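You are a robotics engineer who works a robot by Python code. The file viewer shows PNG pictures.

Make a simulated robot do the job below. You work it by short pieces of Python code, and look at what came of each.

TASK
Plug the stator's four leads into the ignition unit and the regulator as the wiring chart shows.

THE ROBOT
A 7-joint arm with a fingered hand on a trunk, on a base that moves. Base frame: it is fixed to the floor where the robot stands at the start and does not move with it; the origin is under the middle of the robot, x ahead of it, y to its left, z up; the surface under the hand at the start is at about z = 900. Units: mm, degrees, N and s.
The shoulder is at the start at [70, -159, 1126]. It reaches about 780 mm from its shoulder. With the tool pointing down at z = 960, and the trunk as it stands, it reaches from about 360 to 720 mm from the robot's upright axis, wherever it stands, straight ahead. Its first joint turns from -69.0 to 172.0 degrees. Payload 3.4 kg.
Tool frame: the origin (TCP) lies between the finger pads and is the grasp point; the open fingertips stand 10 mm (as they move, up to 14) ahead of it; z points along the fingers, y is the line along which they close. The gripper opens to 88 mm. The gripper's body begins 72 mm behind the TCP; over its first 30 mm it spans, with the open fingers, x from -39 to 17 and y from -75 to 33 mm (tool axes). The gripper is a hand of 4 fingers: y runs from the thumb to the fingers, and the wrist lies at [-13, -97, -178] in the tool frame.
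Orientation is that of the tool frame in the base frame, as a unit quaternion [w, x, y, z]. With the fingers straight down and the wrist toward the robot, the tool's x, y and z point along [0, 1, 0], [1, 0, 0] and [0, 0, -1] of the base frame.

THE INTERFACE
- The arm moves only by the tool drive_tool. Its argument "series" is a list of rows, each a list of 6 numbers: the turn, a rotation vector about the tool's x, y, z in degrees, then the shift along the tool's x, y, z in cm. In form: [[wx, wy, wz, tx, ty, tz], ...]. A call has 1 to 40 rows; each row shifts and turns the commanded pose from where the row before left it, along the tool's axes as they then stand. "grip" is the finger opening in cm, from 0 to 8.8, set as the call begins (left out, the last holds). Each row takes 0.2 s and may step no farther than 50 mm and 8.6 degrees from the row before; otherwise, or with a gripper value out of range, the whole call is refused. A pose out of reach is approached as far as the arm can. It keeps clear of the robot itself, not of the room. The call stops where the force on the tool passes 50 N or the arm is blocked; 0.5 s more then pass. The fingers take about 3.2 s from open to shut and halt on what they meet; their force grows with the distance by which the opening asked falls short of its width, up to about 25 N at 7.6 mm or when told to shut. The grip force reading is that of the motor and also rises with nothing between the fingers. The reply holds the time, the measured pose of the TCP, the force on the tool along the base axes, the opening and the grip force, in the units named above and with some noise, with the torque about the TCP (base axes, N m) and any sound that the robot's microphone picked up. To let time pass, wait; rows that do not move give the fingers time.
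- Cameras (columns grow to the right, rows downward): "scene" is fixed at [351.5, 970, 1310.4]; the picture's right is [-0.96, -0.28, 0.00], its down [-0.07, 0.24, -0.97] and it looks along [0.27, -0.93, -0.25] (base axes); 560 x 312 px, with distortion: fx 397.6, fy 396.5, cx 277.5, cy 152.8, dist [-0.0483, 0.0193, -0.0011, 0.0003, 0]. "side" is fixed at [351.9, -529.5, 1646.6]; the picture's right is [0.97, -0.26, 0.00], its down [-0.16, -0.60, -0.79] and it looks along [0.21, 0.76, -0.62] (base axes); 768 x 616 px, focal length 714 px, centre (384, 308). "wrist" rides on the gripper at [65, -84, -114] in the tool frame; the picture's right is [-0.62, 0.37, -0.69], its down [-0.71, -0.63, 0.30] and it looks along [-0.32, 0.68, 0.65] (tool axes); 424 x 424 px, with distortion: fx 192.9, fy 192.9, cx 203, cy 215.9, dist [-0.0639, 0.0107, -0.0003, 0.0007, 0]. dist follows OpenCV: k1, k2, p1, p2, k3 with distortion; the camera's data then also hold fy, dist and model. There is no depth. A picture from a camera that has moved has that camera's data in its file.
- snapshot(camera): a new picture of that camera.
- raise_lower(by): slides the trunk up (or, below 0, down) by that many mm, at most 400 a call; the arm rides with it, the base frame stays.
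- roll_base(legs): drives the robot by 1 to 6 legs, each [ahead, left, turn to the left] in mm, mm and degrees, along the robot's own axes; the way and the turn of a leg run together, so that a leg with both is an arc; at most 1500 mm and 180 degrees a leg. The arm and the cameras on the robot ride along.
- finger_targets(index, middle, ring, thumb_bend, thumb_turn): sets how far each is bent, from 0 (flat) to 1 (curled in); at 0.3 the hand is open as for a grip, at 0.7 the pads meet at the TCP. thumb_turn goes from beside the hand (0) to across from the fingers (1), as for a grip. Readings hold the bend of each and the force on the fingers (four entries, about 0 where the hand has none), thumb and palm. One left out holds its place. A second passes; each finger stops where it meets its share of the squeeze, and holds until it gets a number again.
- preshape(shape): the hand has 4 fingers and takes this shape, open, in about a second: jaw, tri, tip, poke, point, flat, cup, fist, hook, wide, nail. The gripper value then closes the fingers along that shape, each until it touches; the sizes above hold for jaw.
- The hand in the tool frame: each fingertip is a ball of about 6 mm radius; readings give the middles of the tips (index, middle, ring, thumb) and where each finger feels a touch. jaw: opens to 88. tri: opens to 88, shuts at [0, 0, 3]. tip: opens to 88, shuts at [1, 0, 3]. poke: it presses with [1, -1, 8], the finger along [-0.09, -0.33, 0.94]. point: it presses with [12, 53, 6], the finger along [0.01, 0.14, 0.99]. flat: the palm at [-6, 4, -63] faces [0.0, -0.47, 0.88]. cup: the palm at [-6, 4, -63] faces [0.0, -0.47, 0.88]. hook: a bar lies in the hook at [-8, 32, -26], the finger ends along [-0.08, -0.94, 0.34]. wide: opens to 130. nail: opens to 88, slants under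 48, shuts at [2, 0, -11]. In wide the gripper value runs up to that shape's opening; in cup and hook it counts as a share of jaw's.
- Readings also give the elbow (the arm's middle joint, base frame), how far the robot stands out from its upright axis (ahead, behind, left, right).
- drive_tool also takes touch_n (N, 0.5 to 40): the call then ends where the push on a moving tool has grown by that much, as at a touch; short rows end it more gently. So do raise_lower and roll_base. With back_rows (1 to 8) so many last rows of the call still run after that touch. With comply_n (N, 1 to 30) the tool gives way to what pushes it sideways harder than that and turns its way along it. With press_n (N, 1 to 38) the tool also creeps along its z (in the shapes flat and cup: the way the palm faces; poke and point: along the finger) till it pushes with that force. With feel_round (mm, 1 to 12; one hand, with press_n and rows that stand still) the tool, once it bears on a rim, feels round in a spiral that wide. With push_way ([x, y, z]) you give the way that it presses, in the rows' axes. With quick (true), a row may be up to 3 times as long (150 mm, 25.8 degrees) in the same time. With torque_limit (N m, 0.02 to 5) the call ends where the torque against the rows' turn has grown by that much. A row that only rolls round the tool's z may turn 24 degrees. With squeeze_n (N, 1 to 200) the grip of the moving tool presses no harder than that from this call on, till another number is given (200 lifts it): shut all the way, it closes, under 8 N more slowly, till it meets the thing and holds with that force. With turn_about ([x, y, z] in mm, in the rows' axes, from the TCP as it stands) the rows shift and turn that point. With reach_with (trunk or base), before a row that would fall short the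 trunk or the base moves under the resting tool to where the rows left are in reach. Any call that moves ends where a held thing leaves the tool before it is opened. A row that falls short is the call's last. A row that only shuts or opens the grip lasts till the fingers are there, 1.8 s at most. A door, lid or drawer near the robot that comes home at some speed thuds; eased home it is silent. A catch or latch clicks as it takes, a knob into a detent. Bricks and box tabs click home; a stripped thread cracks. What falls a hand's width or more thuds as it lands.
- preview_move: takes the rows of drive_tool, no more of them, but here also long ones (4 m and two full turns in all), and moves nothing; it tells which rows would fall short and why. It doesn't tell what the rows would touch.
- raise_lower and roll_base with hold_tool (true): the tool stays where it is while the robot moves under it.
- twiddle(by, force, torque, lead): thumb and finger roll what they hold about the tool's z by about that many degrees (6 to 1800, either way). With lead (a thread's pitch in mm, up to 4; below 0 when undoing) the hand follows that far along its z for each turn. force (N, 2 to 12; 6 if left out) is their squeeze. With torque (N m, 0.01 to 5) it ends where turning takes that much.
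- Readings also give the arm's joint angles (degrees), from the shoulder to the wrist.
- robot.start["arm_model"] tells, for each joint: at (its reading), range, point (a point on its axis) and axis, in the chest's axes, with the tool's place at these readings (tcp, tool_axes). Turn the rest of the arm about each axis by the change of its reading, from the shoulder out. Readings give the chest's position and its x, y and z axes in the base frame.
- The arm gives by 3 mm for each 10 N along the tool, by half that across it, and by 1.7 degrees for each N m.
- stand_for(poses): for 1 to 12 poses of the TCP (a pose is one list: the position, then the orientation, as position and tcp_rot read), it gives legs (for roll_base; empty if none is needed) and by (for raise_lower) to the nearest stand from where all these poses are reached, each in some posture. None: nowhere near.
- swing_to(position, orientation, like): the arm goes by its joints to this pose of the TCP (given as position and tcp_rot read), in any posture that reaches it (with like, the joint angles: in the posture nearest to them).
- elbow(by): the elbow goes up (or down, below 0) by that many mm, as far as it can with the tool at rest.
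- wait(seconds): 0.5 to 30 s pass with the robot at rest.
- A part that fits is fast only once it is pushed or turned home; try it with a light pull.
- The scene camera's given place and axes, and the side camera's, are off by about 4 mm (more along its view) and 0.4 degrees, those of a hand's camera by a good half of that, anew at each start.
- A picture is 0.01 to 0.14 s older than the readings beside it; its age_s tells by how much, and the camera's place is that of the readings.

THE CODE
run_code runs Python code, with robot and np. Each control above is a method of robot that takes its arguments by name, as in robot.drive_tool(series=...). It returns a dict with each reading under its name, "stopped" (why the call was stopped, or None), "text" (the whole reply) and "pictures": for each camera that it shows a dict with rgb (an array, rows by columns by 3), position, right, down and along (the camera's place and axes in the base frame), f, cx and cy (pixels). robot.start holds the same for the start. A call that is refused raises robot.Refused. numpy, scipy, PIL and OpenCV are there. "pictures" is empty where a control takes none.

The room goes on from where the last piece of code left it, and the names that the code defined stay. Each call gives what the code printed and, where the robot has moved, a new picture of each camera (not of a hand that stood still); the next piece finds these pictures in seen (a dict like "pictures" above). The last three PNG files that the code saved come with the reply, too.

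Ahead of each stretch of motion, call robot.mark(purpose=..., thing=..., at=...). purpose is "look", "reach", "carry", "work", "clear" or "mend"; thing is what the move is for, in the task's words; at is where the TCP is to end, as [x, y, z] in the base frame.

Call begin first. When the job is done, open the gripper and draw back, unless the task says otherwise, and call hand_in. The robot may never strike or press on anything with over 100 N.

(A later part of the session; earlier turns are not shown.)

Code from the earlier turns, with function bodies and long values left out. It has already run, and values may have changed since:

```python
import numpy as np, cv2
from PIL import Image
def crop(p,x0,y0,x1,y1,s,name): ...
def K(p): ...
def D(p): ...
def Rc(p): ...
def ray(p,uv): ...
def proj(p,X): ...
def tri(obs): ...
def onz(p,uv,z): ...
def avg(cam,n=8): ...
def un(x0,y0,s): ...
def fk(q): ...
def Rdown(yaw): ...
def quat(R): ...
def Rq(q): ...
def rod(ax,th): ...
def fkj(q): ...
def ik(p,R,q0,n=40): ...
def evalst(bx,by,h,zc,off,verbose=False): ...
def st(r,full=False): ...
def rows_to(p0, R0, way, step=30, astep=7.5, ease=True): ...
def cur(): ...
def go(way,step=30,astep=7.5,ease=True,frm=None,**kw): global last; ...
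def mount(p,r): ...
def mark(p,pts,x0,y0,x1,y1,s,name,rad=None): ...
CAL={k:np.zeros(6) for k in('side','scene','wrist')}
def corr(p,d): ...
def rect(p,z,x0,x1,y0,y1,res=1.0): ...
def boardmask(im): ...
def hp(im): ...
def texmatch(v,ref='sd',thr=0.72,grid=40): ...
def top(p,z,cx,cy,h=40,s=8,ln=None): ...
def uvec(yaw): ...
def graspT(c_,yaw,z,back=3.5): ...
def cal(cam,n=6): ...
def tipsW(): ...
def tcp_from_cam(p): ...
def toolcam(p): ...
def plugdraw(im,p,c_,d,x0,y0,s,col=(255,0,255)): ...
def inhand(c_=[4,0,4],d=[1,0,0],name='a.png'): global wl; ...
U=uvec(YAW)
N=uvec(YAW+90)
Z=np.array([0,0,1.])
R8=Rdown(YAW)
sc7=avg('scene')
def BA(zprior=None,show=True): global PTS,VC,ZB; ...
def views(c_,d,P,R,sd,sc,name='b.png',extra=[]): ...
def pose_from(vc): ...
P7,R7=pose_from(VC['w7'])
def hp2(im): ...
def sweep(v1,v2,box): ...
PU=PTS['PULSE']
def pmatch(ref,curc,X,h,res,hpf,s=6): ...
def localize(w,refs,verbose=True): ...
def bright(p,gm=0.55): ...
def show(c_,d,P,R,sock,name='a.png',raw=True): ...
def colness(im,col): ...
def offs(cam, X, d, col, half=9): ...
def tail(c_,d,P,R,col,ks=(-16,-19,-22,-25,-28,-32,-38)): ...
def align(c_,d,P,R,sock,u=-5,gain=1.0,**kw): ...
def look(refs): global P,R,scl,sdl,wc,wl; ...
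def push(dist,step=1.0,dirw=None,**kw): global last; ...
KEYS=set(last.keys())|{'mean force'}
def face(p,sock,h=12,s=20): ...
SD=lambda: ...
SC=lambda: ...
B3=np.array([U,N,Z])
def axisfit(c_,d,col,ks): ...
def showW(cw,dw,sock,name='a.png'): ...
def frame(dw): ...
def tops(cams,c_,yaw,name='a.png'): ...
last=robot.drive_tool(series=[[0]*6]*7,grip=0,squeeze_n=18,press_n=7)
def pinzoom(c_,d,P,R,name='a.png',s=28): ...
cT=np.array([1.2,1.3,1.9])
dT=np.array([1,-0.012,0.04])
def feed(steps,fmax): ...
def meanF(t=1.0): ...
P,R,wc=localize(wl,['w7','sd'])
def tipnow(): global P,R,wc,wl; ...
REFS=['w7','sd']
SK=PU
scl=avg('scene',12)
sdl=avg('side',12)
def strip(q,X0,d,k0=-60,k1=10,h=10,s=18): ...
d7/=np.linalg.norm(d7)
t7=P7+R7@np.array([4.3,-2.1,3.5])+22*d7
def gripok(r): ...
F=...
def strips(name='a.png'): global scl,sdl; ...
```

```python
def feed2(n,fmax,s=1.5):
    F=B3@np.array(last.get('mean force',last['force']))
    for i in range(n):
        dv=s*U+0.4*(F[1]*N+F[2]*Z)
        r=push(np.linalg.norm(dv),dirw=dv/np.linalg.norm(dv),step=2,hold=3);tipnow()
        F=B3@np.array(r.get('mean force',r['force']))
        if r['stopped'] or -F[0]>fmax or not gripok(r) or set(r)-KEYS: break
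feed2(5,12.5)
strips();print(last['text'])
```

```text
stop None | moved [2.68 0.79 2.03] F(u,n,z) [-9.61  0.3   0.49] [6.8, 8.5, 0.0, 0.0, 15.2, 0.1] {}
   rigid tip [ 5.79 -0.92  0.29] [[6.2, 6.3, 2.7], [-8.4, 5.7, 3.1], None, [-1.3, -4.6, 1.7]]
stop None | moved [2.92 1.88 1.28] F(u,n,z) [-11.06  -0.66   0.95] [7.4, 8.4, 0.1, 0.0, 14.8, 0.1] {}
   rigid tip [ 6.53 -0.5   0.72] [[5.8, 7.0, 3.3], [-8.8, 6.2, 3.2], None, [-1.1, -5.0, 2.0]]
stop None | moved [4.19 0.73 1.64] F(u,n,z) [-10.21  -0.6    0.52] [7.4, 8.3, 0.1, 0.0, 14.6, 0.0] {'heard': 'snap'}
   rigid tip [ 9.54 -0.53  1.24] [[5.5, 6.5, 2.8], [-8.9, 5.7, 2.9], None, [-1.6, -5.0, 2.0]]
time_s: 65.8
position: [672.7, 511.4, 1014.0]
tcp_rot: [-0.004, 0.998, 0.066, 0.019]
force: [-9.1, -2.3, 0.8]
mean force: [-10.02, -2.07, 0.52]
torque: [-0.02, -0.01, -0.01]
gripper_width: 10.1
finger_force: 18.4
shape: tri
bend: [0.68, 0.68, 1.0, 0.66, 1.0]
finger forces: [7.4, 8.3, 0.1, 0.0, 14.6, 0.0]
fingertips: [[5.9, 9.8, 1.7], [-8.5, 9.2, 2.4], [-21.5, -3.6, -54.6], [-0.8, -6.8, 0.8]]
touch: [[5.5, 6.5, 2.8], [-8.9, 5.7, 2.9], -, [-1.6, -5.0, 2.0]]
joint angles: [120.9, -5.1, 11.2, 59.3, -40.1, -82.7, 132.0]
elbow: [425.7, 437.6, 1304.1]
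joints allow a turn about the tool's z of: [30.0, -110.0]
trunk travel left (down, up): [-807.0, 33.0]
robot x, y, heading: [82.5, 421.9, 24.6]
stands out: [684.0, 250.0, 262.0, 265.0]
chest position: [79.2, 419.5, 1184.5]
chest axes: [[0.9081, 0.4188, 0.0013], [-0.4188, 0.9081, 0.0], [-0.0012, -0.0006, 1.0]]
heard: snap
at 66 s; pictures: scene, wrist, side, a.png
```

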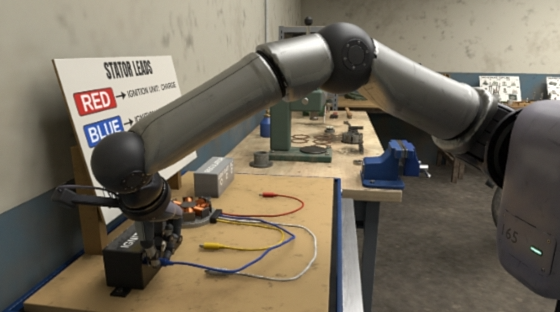

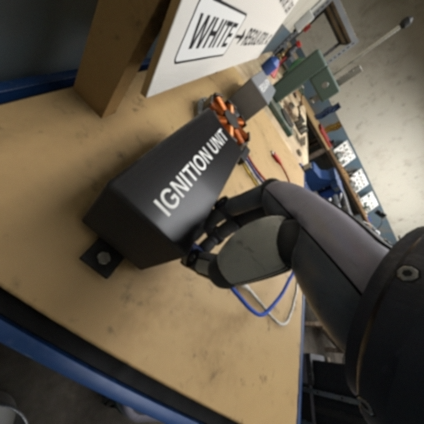

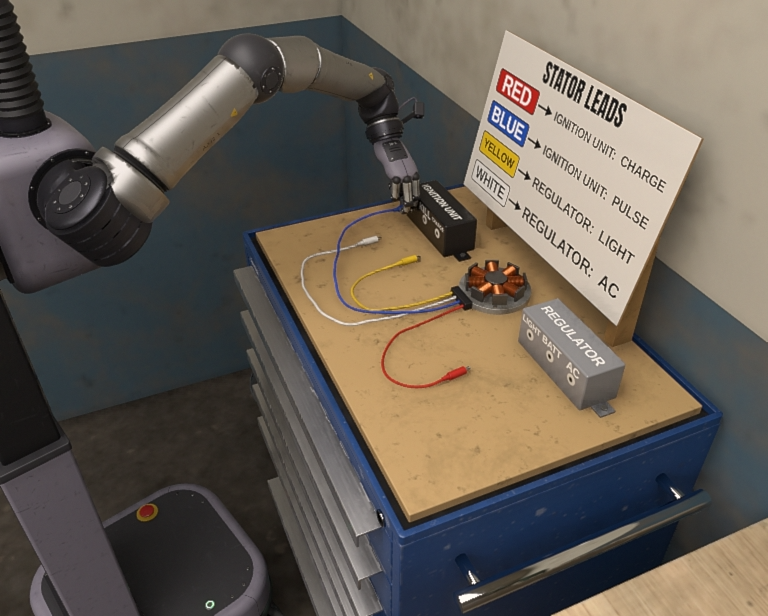

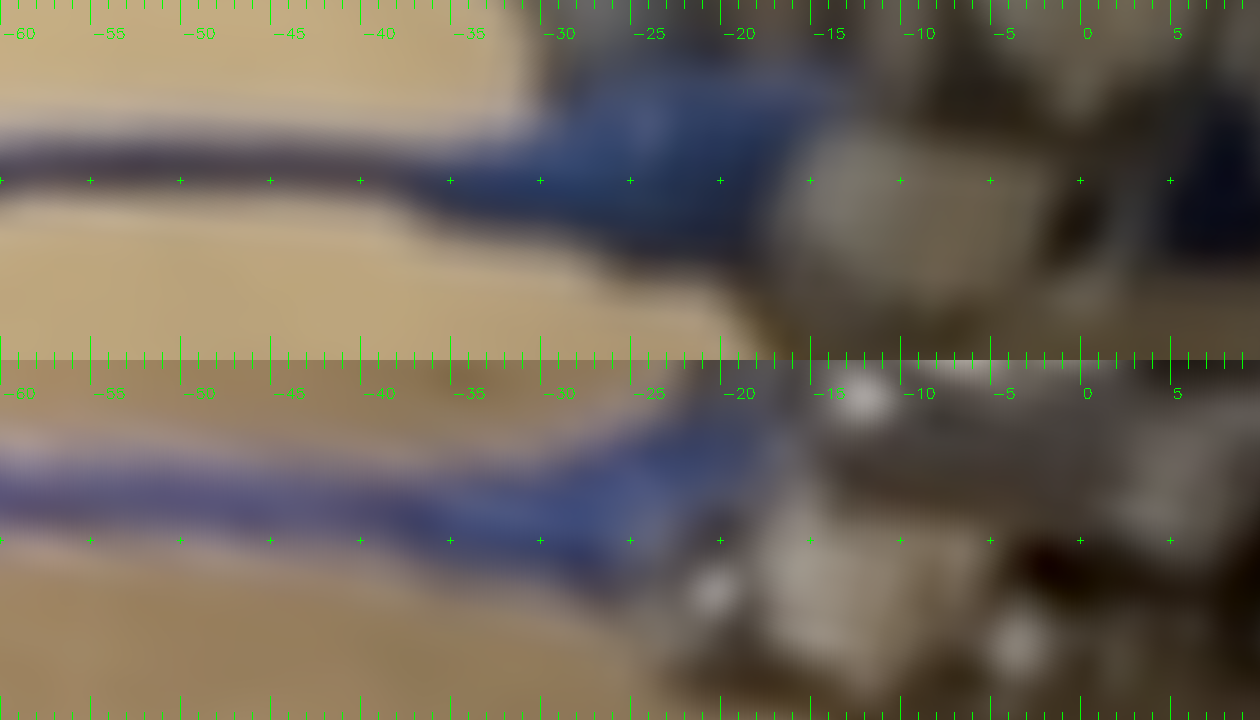

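```python
def pulltest(first):
    r=push(-first,step=2,hold=3);tipnow()
    for i in range(5):
        f=np.array(r.get('mean force',r['force']))@U
        if f>1.5 or r['stopped'] or set(r)-KEYS: break
        r=push(-float(np.clip((2.2-f)*0.55,1,3)),step=2,hold=3);tipnow()
robot.mark(purpose='work',thing="light pull on the blue lead's plug",at=[float(v) for v in P-2*U])
pulltest(5.5)
strips()
```

```text
stop None | moved [0.25 1.31 0.16] F(u,n,z) [-0.73  1.21  0.62] [6.4, 7.4, 0.0, 0.0, 15.2, 0.0] {}
   rigid tip [ 8.07 -0.6   0.79] [[6.9, 5.9, 2.8], [-8.3, 5.6, 3.0], None, [-0.3, -5.8, 2.3]]
stop None | moved [-0.07  1.5   0.75] F(u,n,z) [ 1.45 -0.03  0.29] [6.1, 8.0, 0.0, 0.1, 14.5, 0.0] {}
   rigid tip [ 6.78 -0.58  0.65] [[6.5, 6.0, 2.7], [-5.6, 6.2, 3.3], None, [0.4, -5.7, 2.1]]
stop None | moved [0.82 1.51 0.98] F(u,n,z) [4.64 0.3  0.28] [5.9, 7.6, 0.1, 0.1, 14.1, 0.0] {}
   rigid tip [ 6.36 -0.59  0.73] [[6.6, 6.3, 2.5], [-6.2, 6.3, 2.9], None, [1.3, -4.7, 2.3]]
at 70 s; pictures: scene, wrist, side, a.png
```

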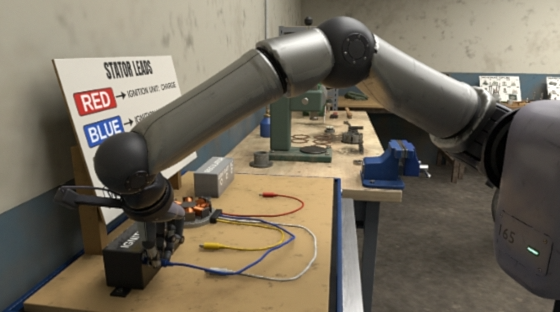

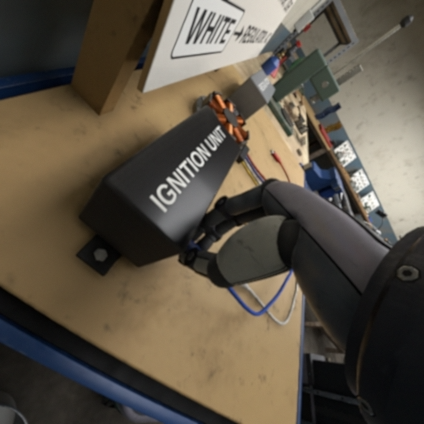

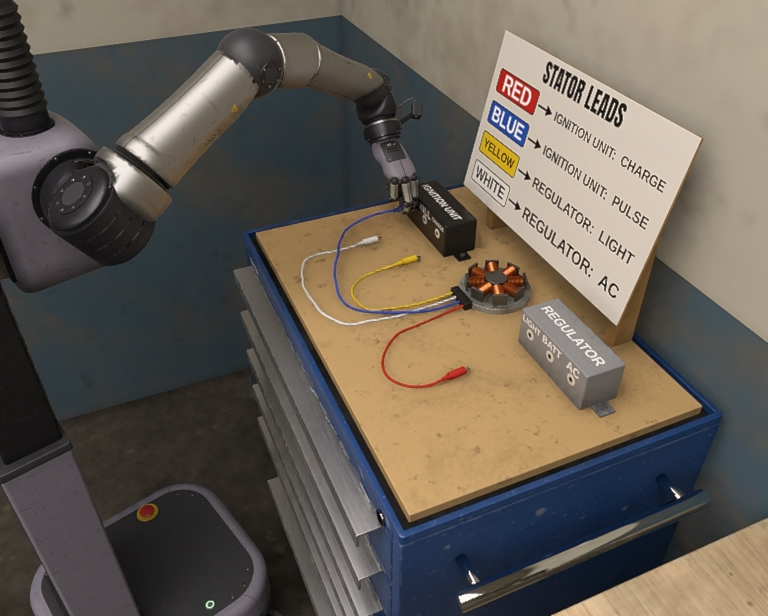

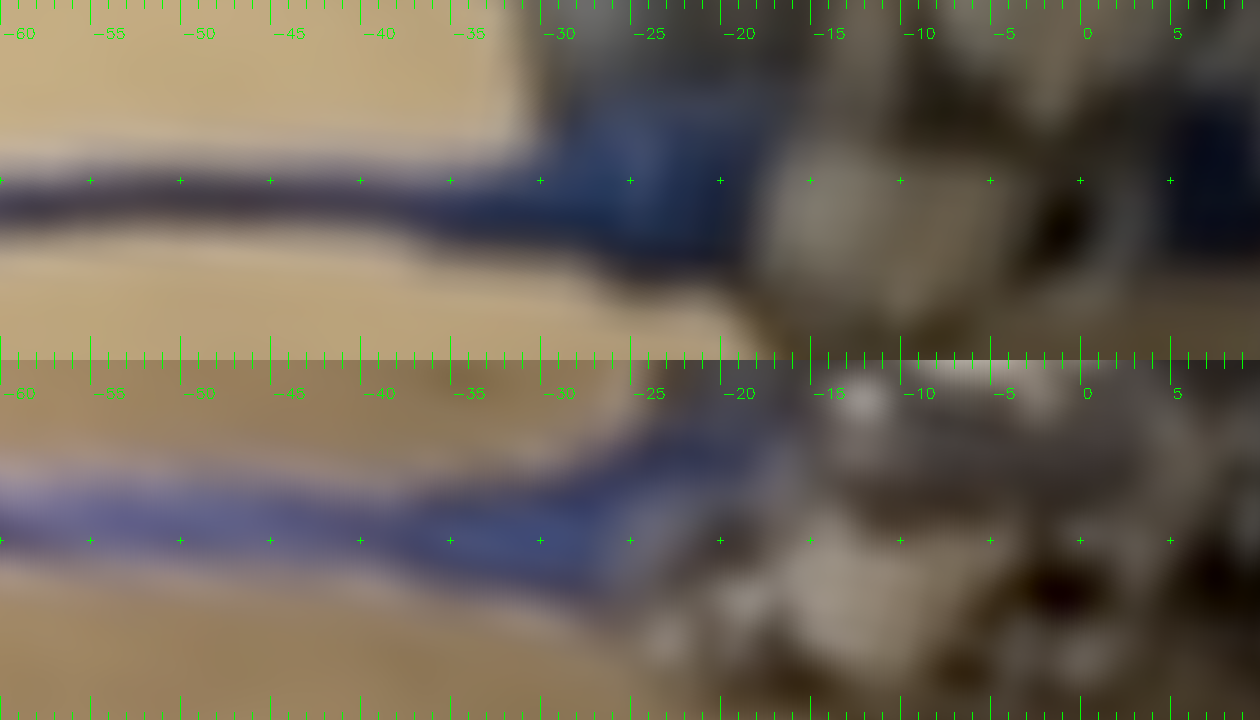

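```python
def findplug(col,c0,yaw0,cams):
    # fit the blurred outline of barrel + relief to the colour map, on the board
    th=np.linspace(0,2*np.pi,24)
    def cmap(im):
        f=im.astype(float)+8;s_=f.sum(2)
        return {'blue':(f[...,2]-f[...,0])/s_,'red':(f[...,0]-f[...,1])/s_,'yel':(f[...,1]-f[...,2])/s_,'white':(f[...,2]-f[...,0])/s_}[col]
    data=[]
    for q in cams:
        uv=proj(q,[c0[0],c0[1],ZB+5.5]);sc_=q['f']/((np.array([c0[0],c0[1],ZB+5.5])-q['position'])@q['along']);h=int(26*sc_)+4
        x0,y0=int(uv[0])-h,int(uv[1])-h;data.append((q,x0,y0,h,cmap(q['rgb'][y0:y0+2*h,x0:x0+2*h])))
    def render(q,x0,y0,h,x):
        d=uvec(x[2]);e1=uvec(x[2]+90);c_=np.array([x[0],x[1],ZB+5.5]);s=8;im=np.zeros((2*h*s,2*h*s),np.uint8)
        circ=lambda k,r_:c_+k*d+r_*(np.outer(np.cos(th),e1)+np.outer(np.sin(th),Z))
        for k0,r0,k1,r1 in[(-13,5.5,13,5.5),(-24,2.5,-13,3.8),(-34,2,-24,2)]:
            pts_=((proj(q,np.vstack([circ(k0,r0),circ(k1,r1)]))-[x0,y0]+.5)*s-.5)*16
            cv2.fillConvexPoly(im,cv2.convexHull(pts_.astype(np.int32)),255,cv2.LINE_AA,4)
        return cv2.GaussianBlur(cv2.resize(im.astype(np.float32),(2*h,2*h),interpolation=cv2.INTER_AREA),(0,0),0.9)
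    def cost(x): return -np.mean([np.corrcoef(render(q,x0,y0,h,x).ravel(),m.ravel())[0,1] for q,x0,y0,h,m in data])
    from scipy.optimize import minimize
    x=np.array([c0[0],c0[1],yaw0],float)
    s=minimize(cost,x,method='Nelder-Mead',options=dict(initial_simplex=[x,x+[2,0,0],x+[0,2,0],x+[0,0,5]],xatol=0.03,fatol=1e-5))
    return s.x,round(-s.fun,3)
print('blue ref',findplug('blue',(690,16),2,[VC['sd']]),findplug('blue',(690,16),2,[VC['w1']]))
for n,cs in(('side',[SD()]),('scene',[SC()]),('w7',[VC['w7']]),('side0',[VC['sd']])): print(n,findplug('yel',(643,393),11,cs))
fy,_=findplug('yel',(643,393),11,[SD(),SC()]);print(fy)
tops([SD(),SC(),VC['w7']],fy,fy[2])
```

```text
blue ref (array([690.57,  16.8 ,   4.72]), np.float64(0.994)) (array([689.74,  16.04,   2.8 ]), np.float64(0.975))
side (array([643.16, 392.71,  14.57]), np.float64(0.973))
scene (array([643.19, 392.3 ,   9.59]), np.float64(0.972))
w7 (array([642.62, 391.81,  10.16]), np.float64(0.963))
side0 (array([643.02, 392.68,  14.75]), np.float64(0.975))
[643.19 392.69  13.37]
at 70 s; pictures: a.png
```

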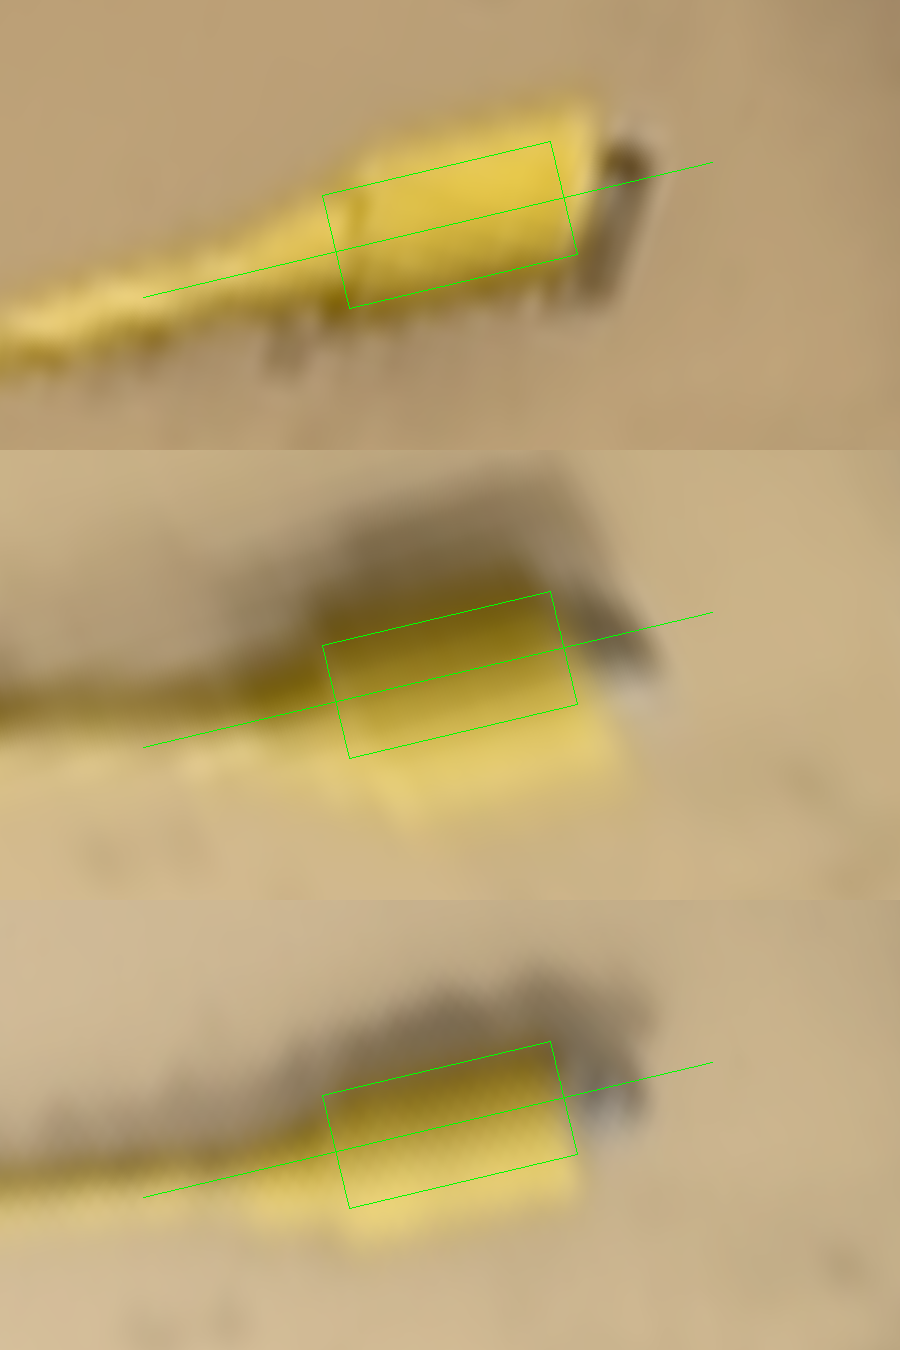

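```python
def release(P,R,thing,Rn=None):
    global last
    Pc=P+28*Z-10*U;Rn=R if Rn is None else Rn
    robot.mark(purpose='clear',thing=thing,at=[float(v) for v in Pc])
    last=robot.drive_tool(series=[[0]*6]*5+rows_to(P,R,[(Pc,Rn)],step=12),grip=2.3);st(last);print({k:v for k,v in last.items() if k not in KEYS})
    return Pc,Rn
cy_=np.array([643.1,392.4,ZB+5.5]);gp,gR=graspT(cy_,12,989,back=1.3)
Pc,Rn=release(P,R,"blue lead's plug")
robot.mark(purpose='reach',thing="yellow lead's plug",at=[float(gp[0]),float(gp[1]),984])
wl=avg('wrist');P,R,wc=localize(wl,REFS)
r=go([(gp+36*Z+15*N,gR),(gp,gR)],step=18,frm=(P,R))
def checkgrasp(c_,yaw):
    look(REFS);print('plug in tool',R.T@(c_-P))
    im=mark(bright(wc,.7),tipsW(),140,190,250,300,8,None)
    Image.fromarray(plugdraw(im,wc,c_,uvec(yaw),140,190,8)).save('a.png')
checkgrasp(cy_,12)
```

```text
t 73.4 stop None pos [659.1, 510.0, 1040.9] yaw 7.7 z [0.039, 0.011, -0.999] F [-0.2, -0.1, 0.3] w 23.0 ff [0.1, 0.0, 0.0, 0.0, 0.0, 0.0]
{}
n 24 top 9 rms 0.7 P [ 657.14  508.64 1039.47] yaw 7.60 [  3.85   1.   -99.92]
t 76.0 stop None pos [643.4, 391.6, 990.4] yaw 11.8 z [0.002, 0.0, -1.0] F [-0.1, 0.5, -0.4] w 23.0 ff [0.0, 0.1, 0.0, 0.1, 0.0, 0.0]
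n 5 top 2 rms 1.84 P [642.45 390.59 989.96] yaw 12.05 [  -0.12   -0.17 -100.  ]
[[6.5, 17.3, 4.0], [-7.4, 17.1, 3.8], [-20.9, -5.9, -46.6], [1.4, -16.9, 1.8]] None 0.1
plug in tool [ 1.03 -1.64  8.71]
at 76 s; pictures: scene, wrist, side, a.png
```

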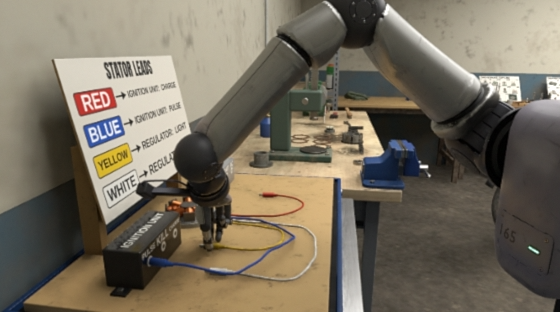

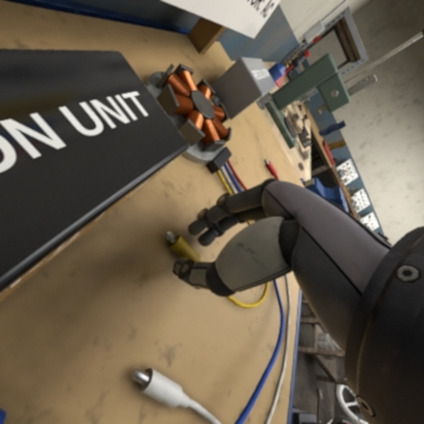

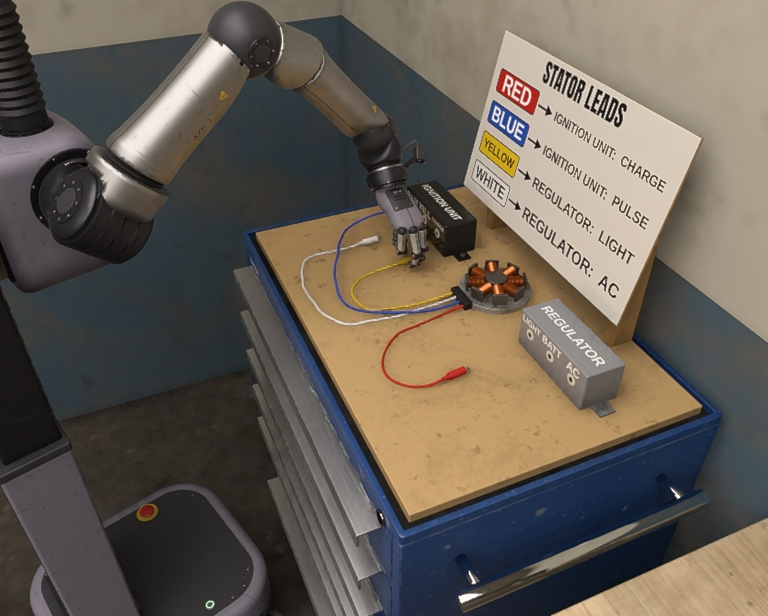

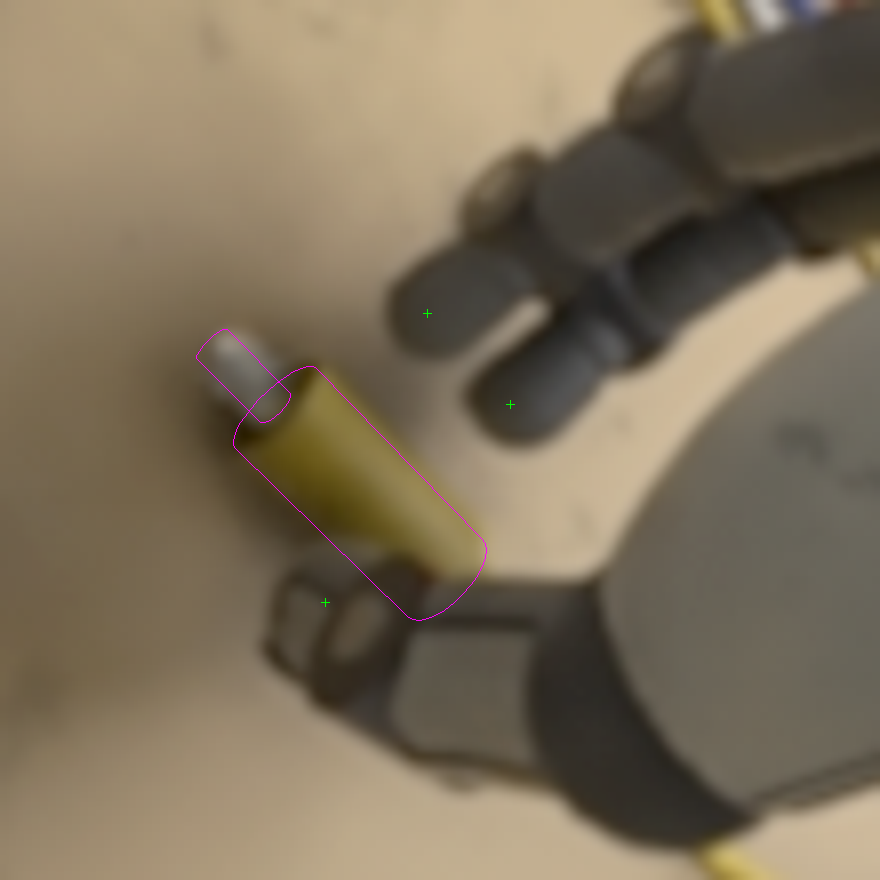

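```python
def grab(dx=0,dy=0,dz=2.5):
    global last
    last=robot.drive_tool(series=[[0,0,0,dx/10,dy/10,dz/10]]+[[0]*6]*5,press_n=7,grip=1.8);st(last);print(last.get('touch'))
    last=robot.drive_tool(series=[[0]*6]*7,grip=0,squeeze_n=18,press_n=7);st(last);print(last.get('touch'),last['finger_force'])
grab(0,-0.8,3)
look(REFS);cT=np.array([1.0,0,2.2]);dT=np.array([1,0,0.]);show(cT,dT,P,R,PU)
crop(bright(scl,.7),130,235,230,295,12,'b.png')
```

```text
t 77.8 stop None pos [642.8, 395.4, 983.9] yaw 11.8 z [0.002, 0.0, -1.0] F [0.0, -1.2, 6.0] w 17.9 ff [2.6, 0.7, 0.0, 0.0, 3.0, 0.0]
[[5.9, 15.9, 11.1], [-10.1, 12.9, 10.3], None, [2.2, -17.2, 10.1]]
t 80.3 stop None pos [643.0, 395.6, 983.9] yaw 11.9 z [0.002, -0.002, -1.0] F [-0.2, -0.3, 7.2] w 4.9 ff [12.8, 8.6, 0.1, 0.0, 17.8, 0.0]
[[6.5, 5.7, 5.5], [-8.2, 5.0, 4.7], None, [0.5, -6.7, 2.8]] 18.4
n 5 top 2 rms 1.55 P [642.24 392.09 984.25] yaw 12.02 [   0.35   -0.18 -100.  ]
[[8.7, 7.9, 2.8], [-8.3, 8.4, 3.3], [-21.5, -4.9, -54.6], [-0.6, -10.1, 2.8]] [[6.5, 5.7, 5.5], [-8.2, 5.0, 4.7], None, [0.5, -6.7, 2.8]] 18.4
tip rel socket (u,n,z) [ -36.95 -110.6   -27.6 ] dir yaw/pitch [3.73 0.18]
at 80 s; pictures: scene, wrist, side, a.png, b.png
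```

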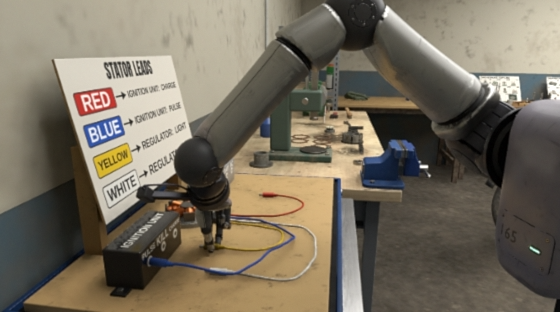

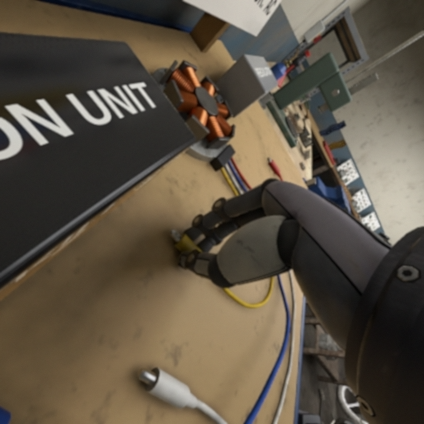

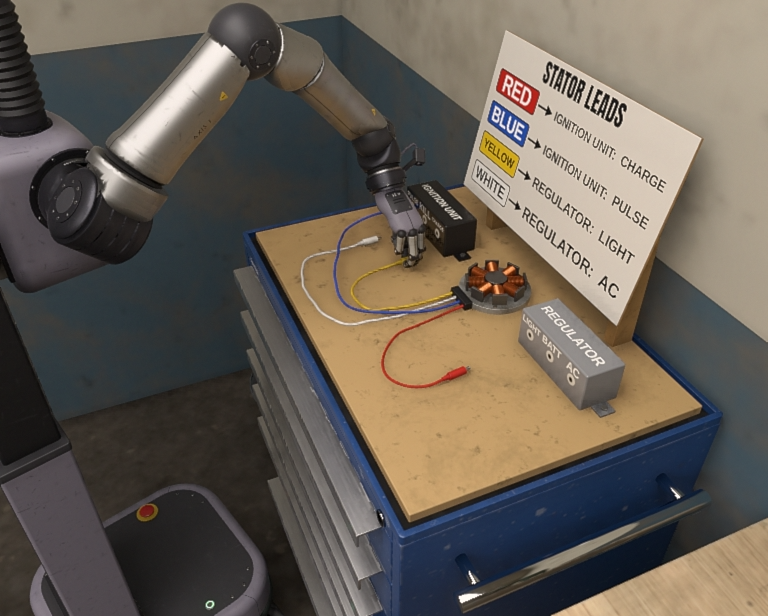

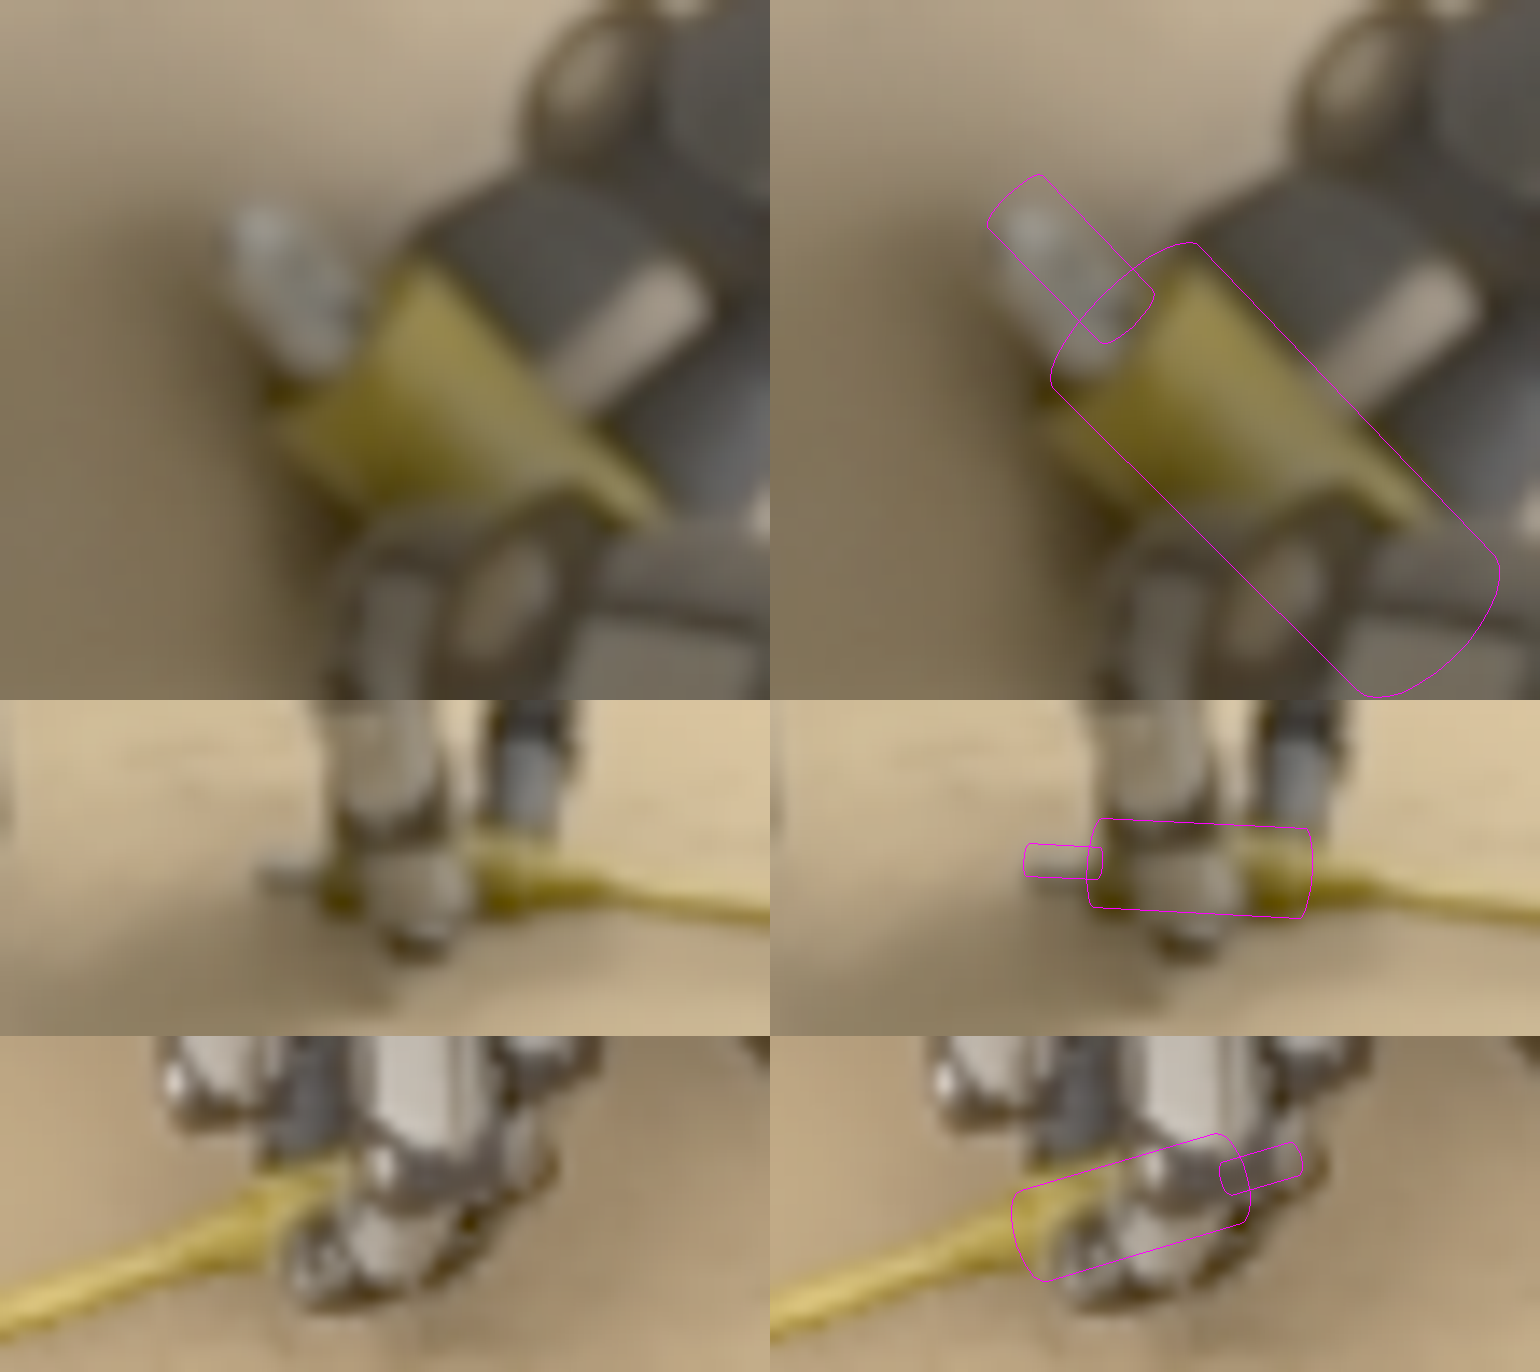

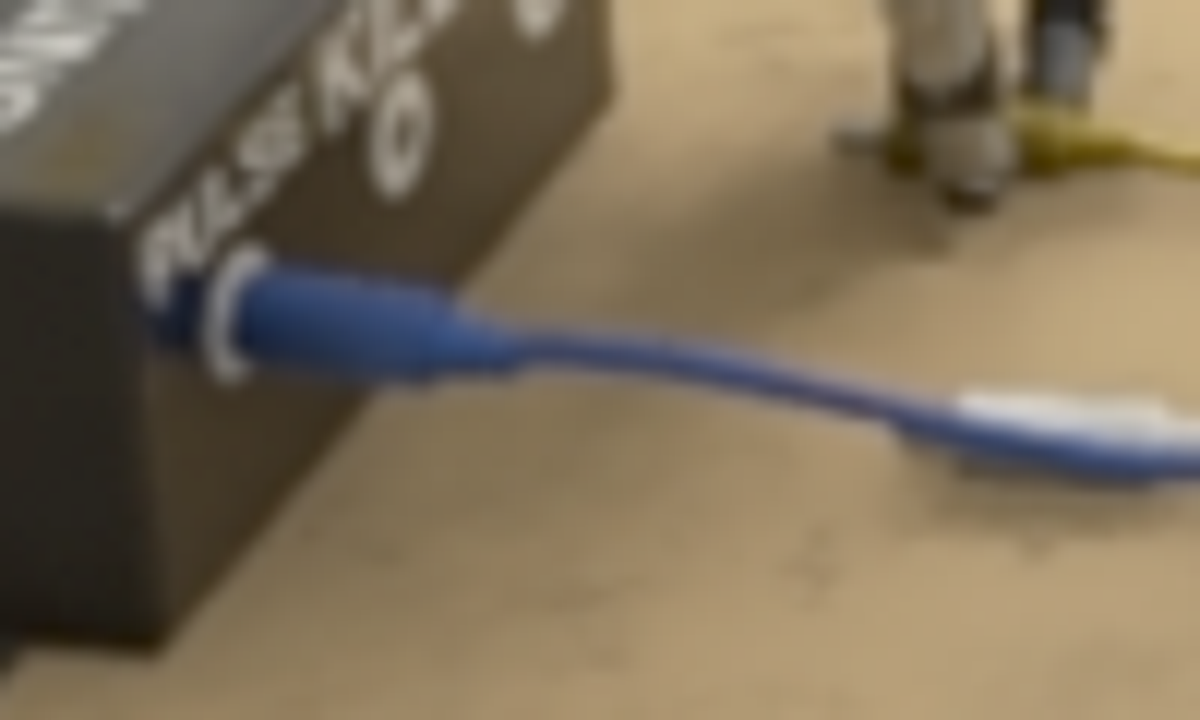

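```python
SK=PTS['LIGHT'];cT=np.array([0.5,-1,3.0])
Pn=SK-13*U-R8@(cT+[22,0,0])
robot.mark(purpose='carry',thing="yellow lead's plug to the regulator's LIGHT socket",at=[float(v) for v in Pn])
r=go([(P+25*Z,R)],step=12,frm=(P,R));print(r['fingertips'],r.get('touch'),r['finger_force'])
t_=r.get('touch')
if t_ and max(t_[0][2],t_[1][2],t_[3][2])<4.3:
    r=go([((645,350,1075),Rdown(10)),((650,270,1100),R8),((662,175,1070),R8),(Pn-18*U+12*Z+3*N,R8),(Pn,R8)],step=22,frm=(P+23*Z,R))
    REFS=['w1','sd'];look(REFS);tail(cT,dT,P,R,'yel',ks=(-13,-16,-19,-22));show(cT,dT,P,R,SK)
```

```text
t 81.7 stop None pos [642.7, 392.2, 1006.7] yaw 11.8 z [0.002, -0.002, -1.0] F [0.0, -1.0, -0.3] w 4.9 ff [9.0, 7.8, 0.0, 0.0, 17.3, 0.1]
[[8.7, 7.9, 2.8], [-8.3, 8.4, 3.3], [-20.8, -3.9, -54.6], [-0.6, -10.1, 2.8]] [[7.8, 5.8, 4.2], [-7.5, 5.2, 3.8], None, [0.2, -5.9, 3.2]] 17.8
t 86.0 stop None pos [705.0, 131.1, 1011.5] yaw 8.5 z [-0.002, -0.002, -1.0] F [0.3, -0.1, -0.6] w 4.7 ff [7.8, 9.3, 0.1, 0.0, 17.8, 0.0]
n 13 top 10 rms 0.38 P [ 704.5   130.52 1010.57] yaw 8.39 [  -0.11   -0.23 -100.  ]
[[8.7, 7.9, 2.8], [-5.1, 7.7, 2.9], [-20.8, -3.9, -54.6], [-0.6, -10.1, 2.8]] [[7.9, 5.0, 4.0], [-5.6, 5.2, 4.3], None, [0.9, -6.2, 3.0]] 18.1
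-13 side 0.1 (w 8.4) scene -0.5 (w 6.8) tool [-12.5   -1.43   3.33]
-16 side -0.2 (w 7.0) scene -0.4 (w 6.6) tool [-15.5   -1.05   3.38]
-19 side -0.3 (w 6.2) scene -0.6 (w 6.0) tool [-18.5   -1.08   3.58]
-22 side -0.3 (w 5.6) scene -1.0 (w 4.6) tool [-21.5   -1.48   3.89]
tip rel socket (u,n,z) [-13.82   0.15  -2.18] dir yaw/pitch [ 0.1  -0.08]
at 86 s; pictures: scene, wrist, side, a.png
```

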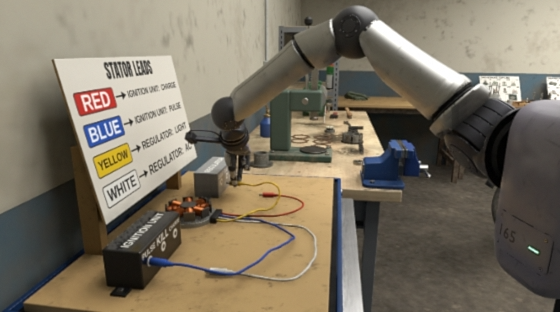

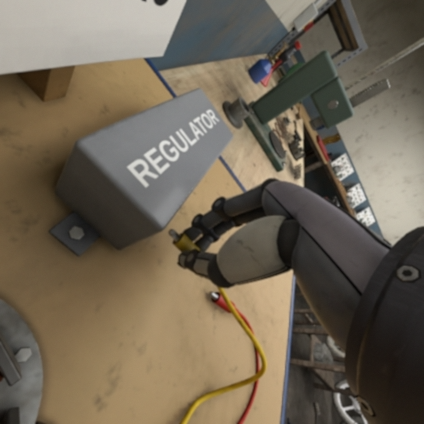

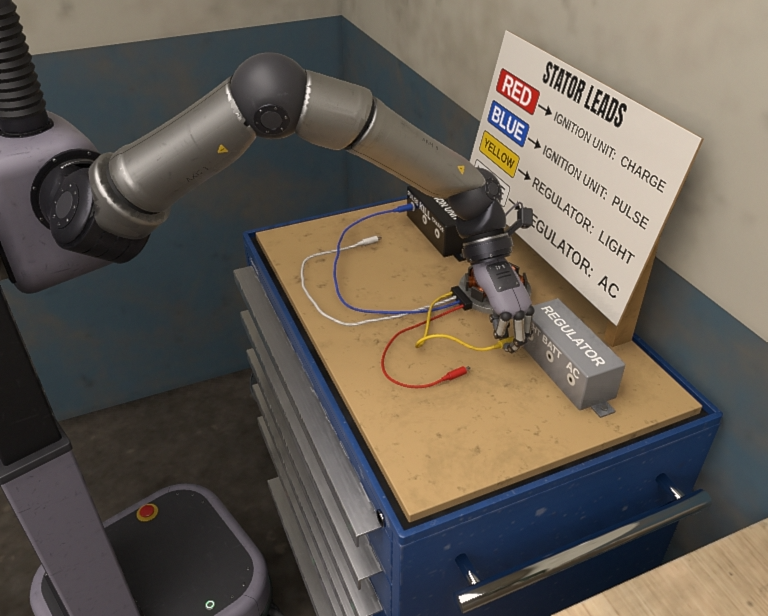

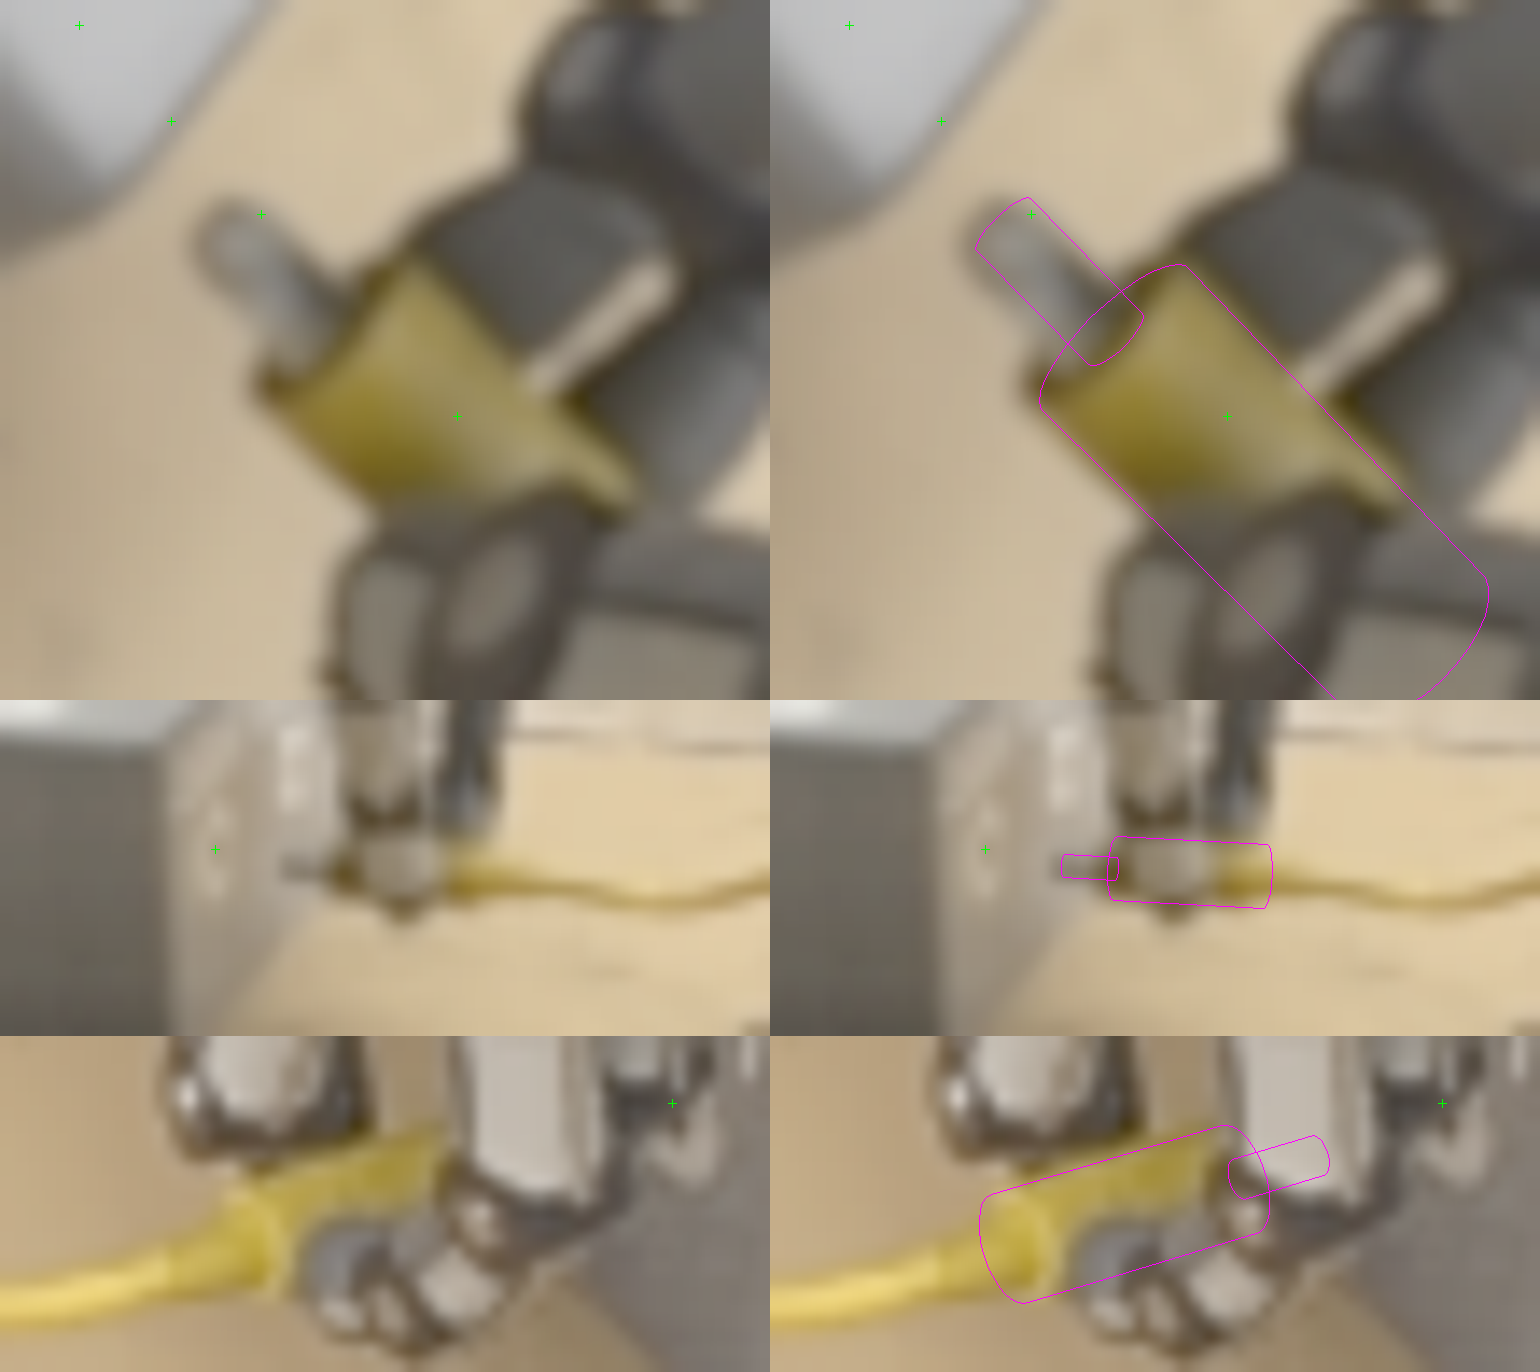

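```python
cT=np.array([1.0,-1.2,3.15]);dT=np.array([1,-0.005,-0.01])
robot.mark(purpose='work',thing="yellow lead's plug into the LIGHT socket",at=[float(v) for v in SK+9*U-R8@(cT+22*dT)])
r=align(cT,dT,P,R,SK-0.3*N+0.2*Z,u=-2.5)
look(REFS);tail(cT,dT,P,R,'yel',ks=(-13,-16,-19));show(cT,dT,P,R,SK)
```

```text
t 87.8 stop None pos [716.6, 132.8, 1014.4] yaw 7.9 z [-0.01, -0.003, -1.0] F [-0.2, 0.6, 0.8] w 3.9 ff [8.0, 8.6, 0.0, 0.0, 17.8, 0.0]
n 13 top 10 rms 0.85 P [ 715.83  132.2  1013.61] yaw 7.96 [ -1.    -0.07 -99.99]
[[9.0, 8.3, 3.5], [-5.1, 7.7, 2.9], [-20.8, -3.9, -54.6], [2.0, -9.9, 1.8]] [[9.5, 5.4, 3.7], [-5.5, 4.6, 3.6], None, [1.6, -7.9, 3.3]] 18.0
-13 side 1.1 (w 8.4) scene -0.1 (w 8.0) tool [-12.01  -2.33   2.97]
-16 side 1.1 (w 6.8) scene -0.6 (w 6.4) tool [-15.01  -2.66   3.4 ]
-19 side 1.1 (w 6.2) scene -0.6 (w 6.0) tool [-18.01  -2.76   3.44]
tip rel socket (u,n,z) [-1.88  0.32  0.74] dir yaw/pitch [-0.06 -0.  ]
at 88 s; pictures: scene, wrist, side, a.png
```

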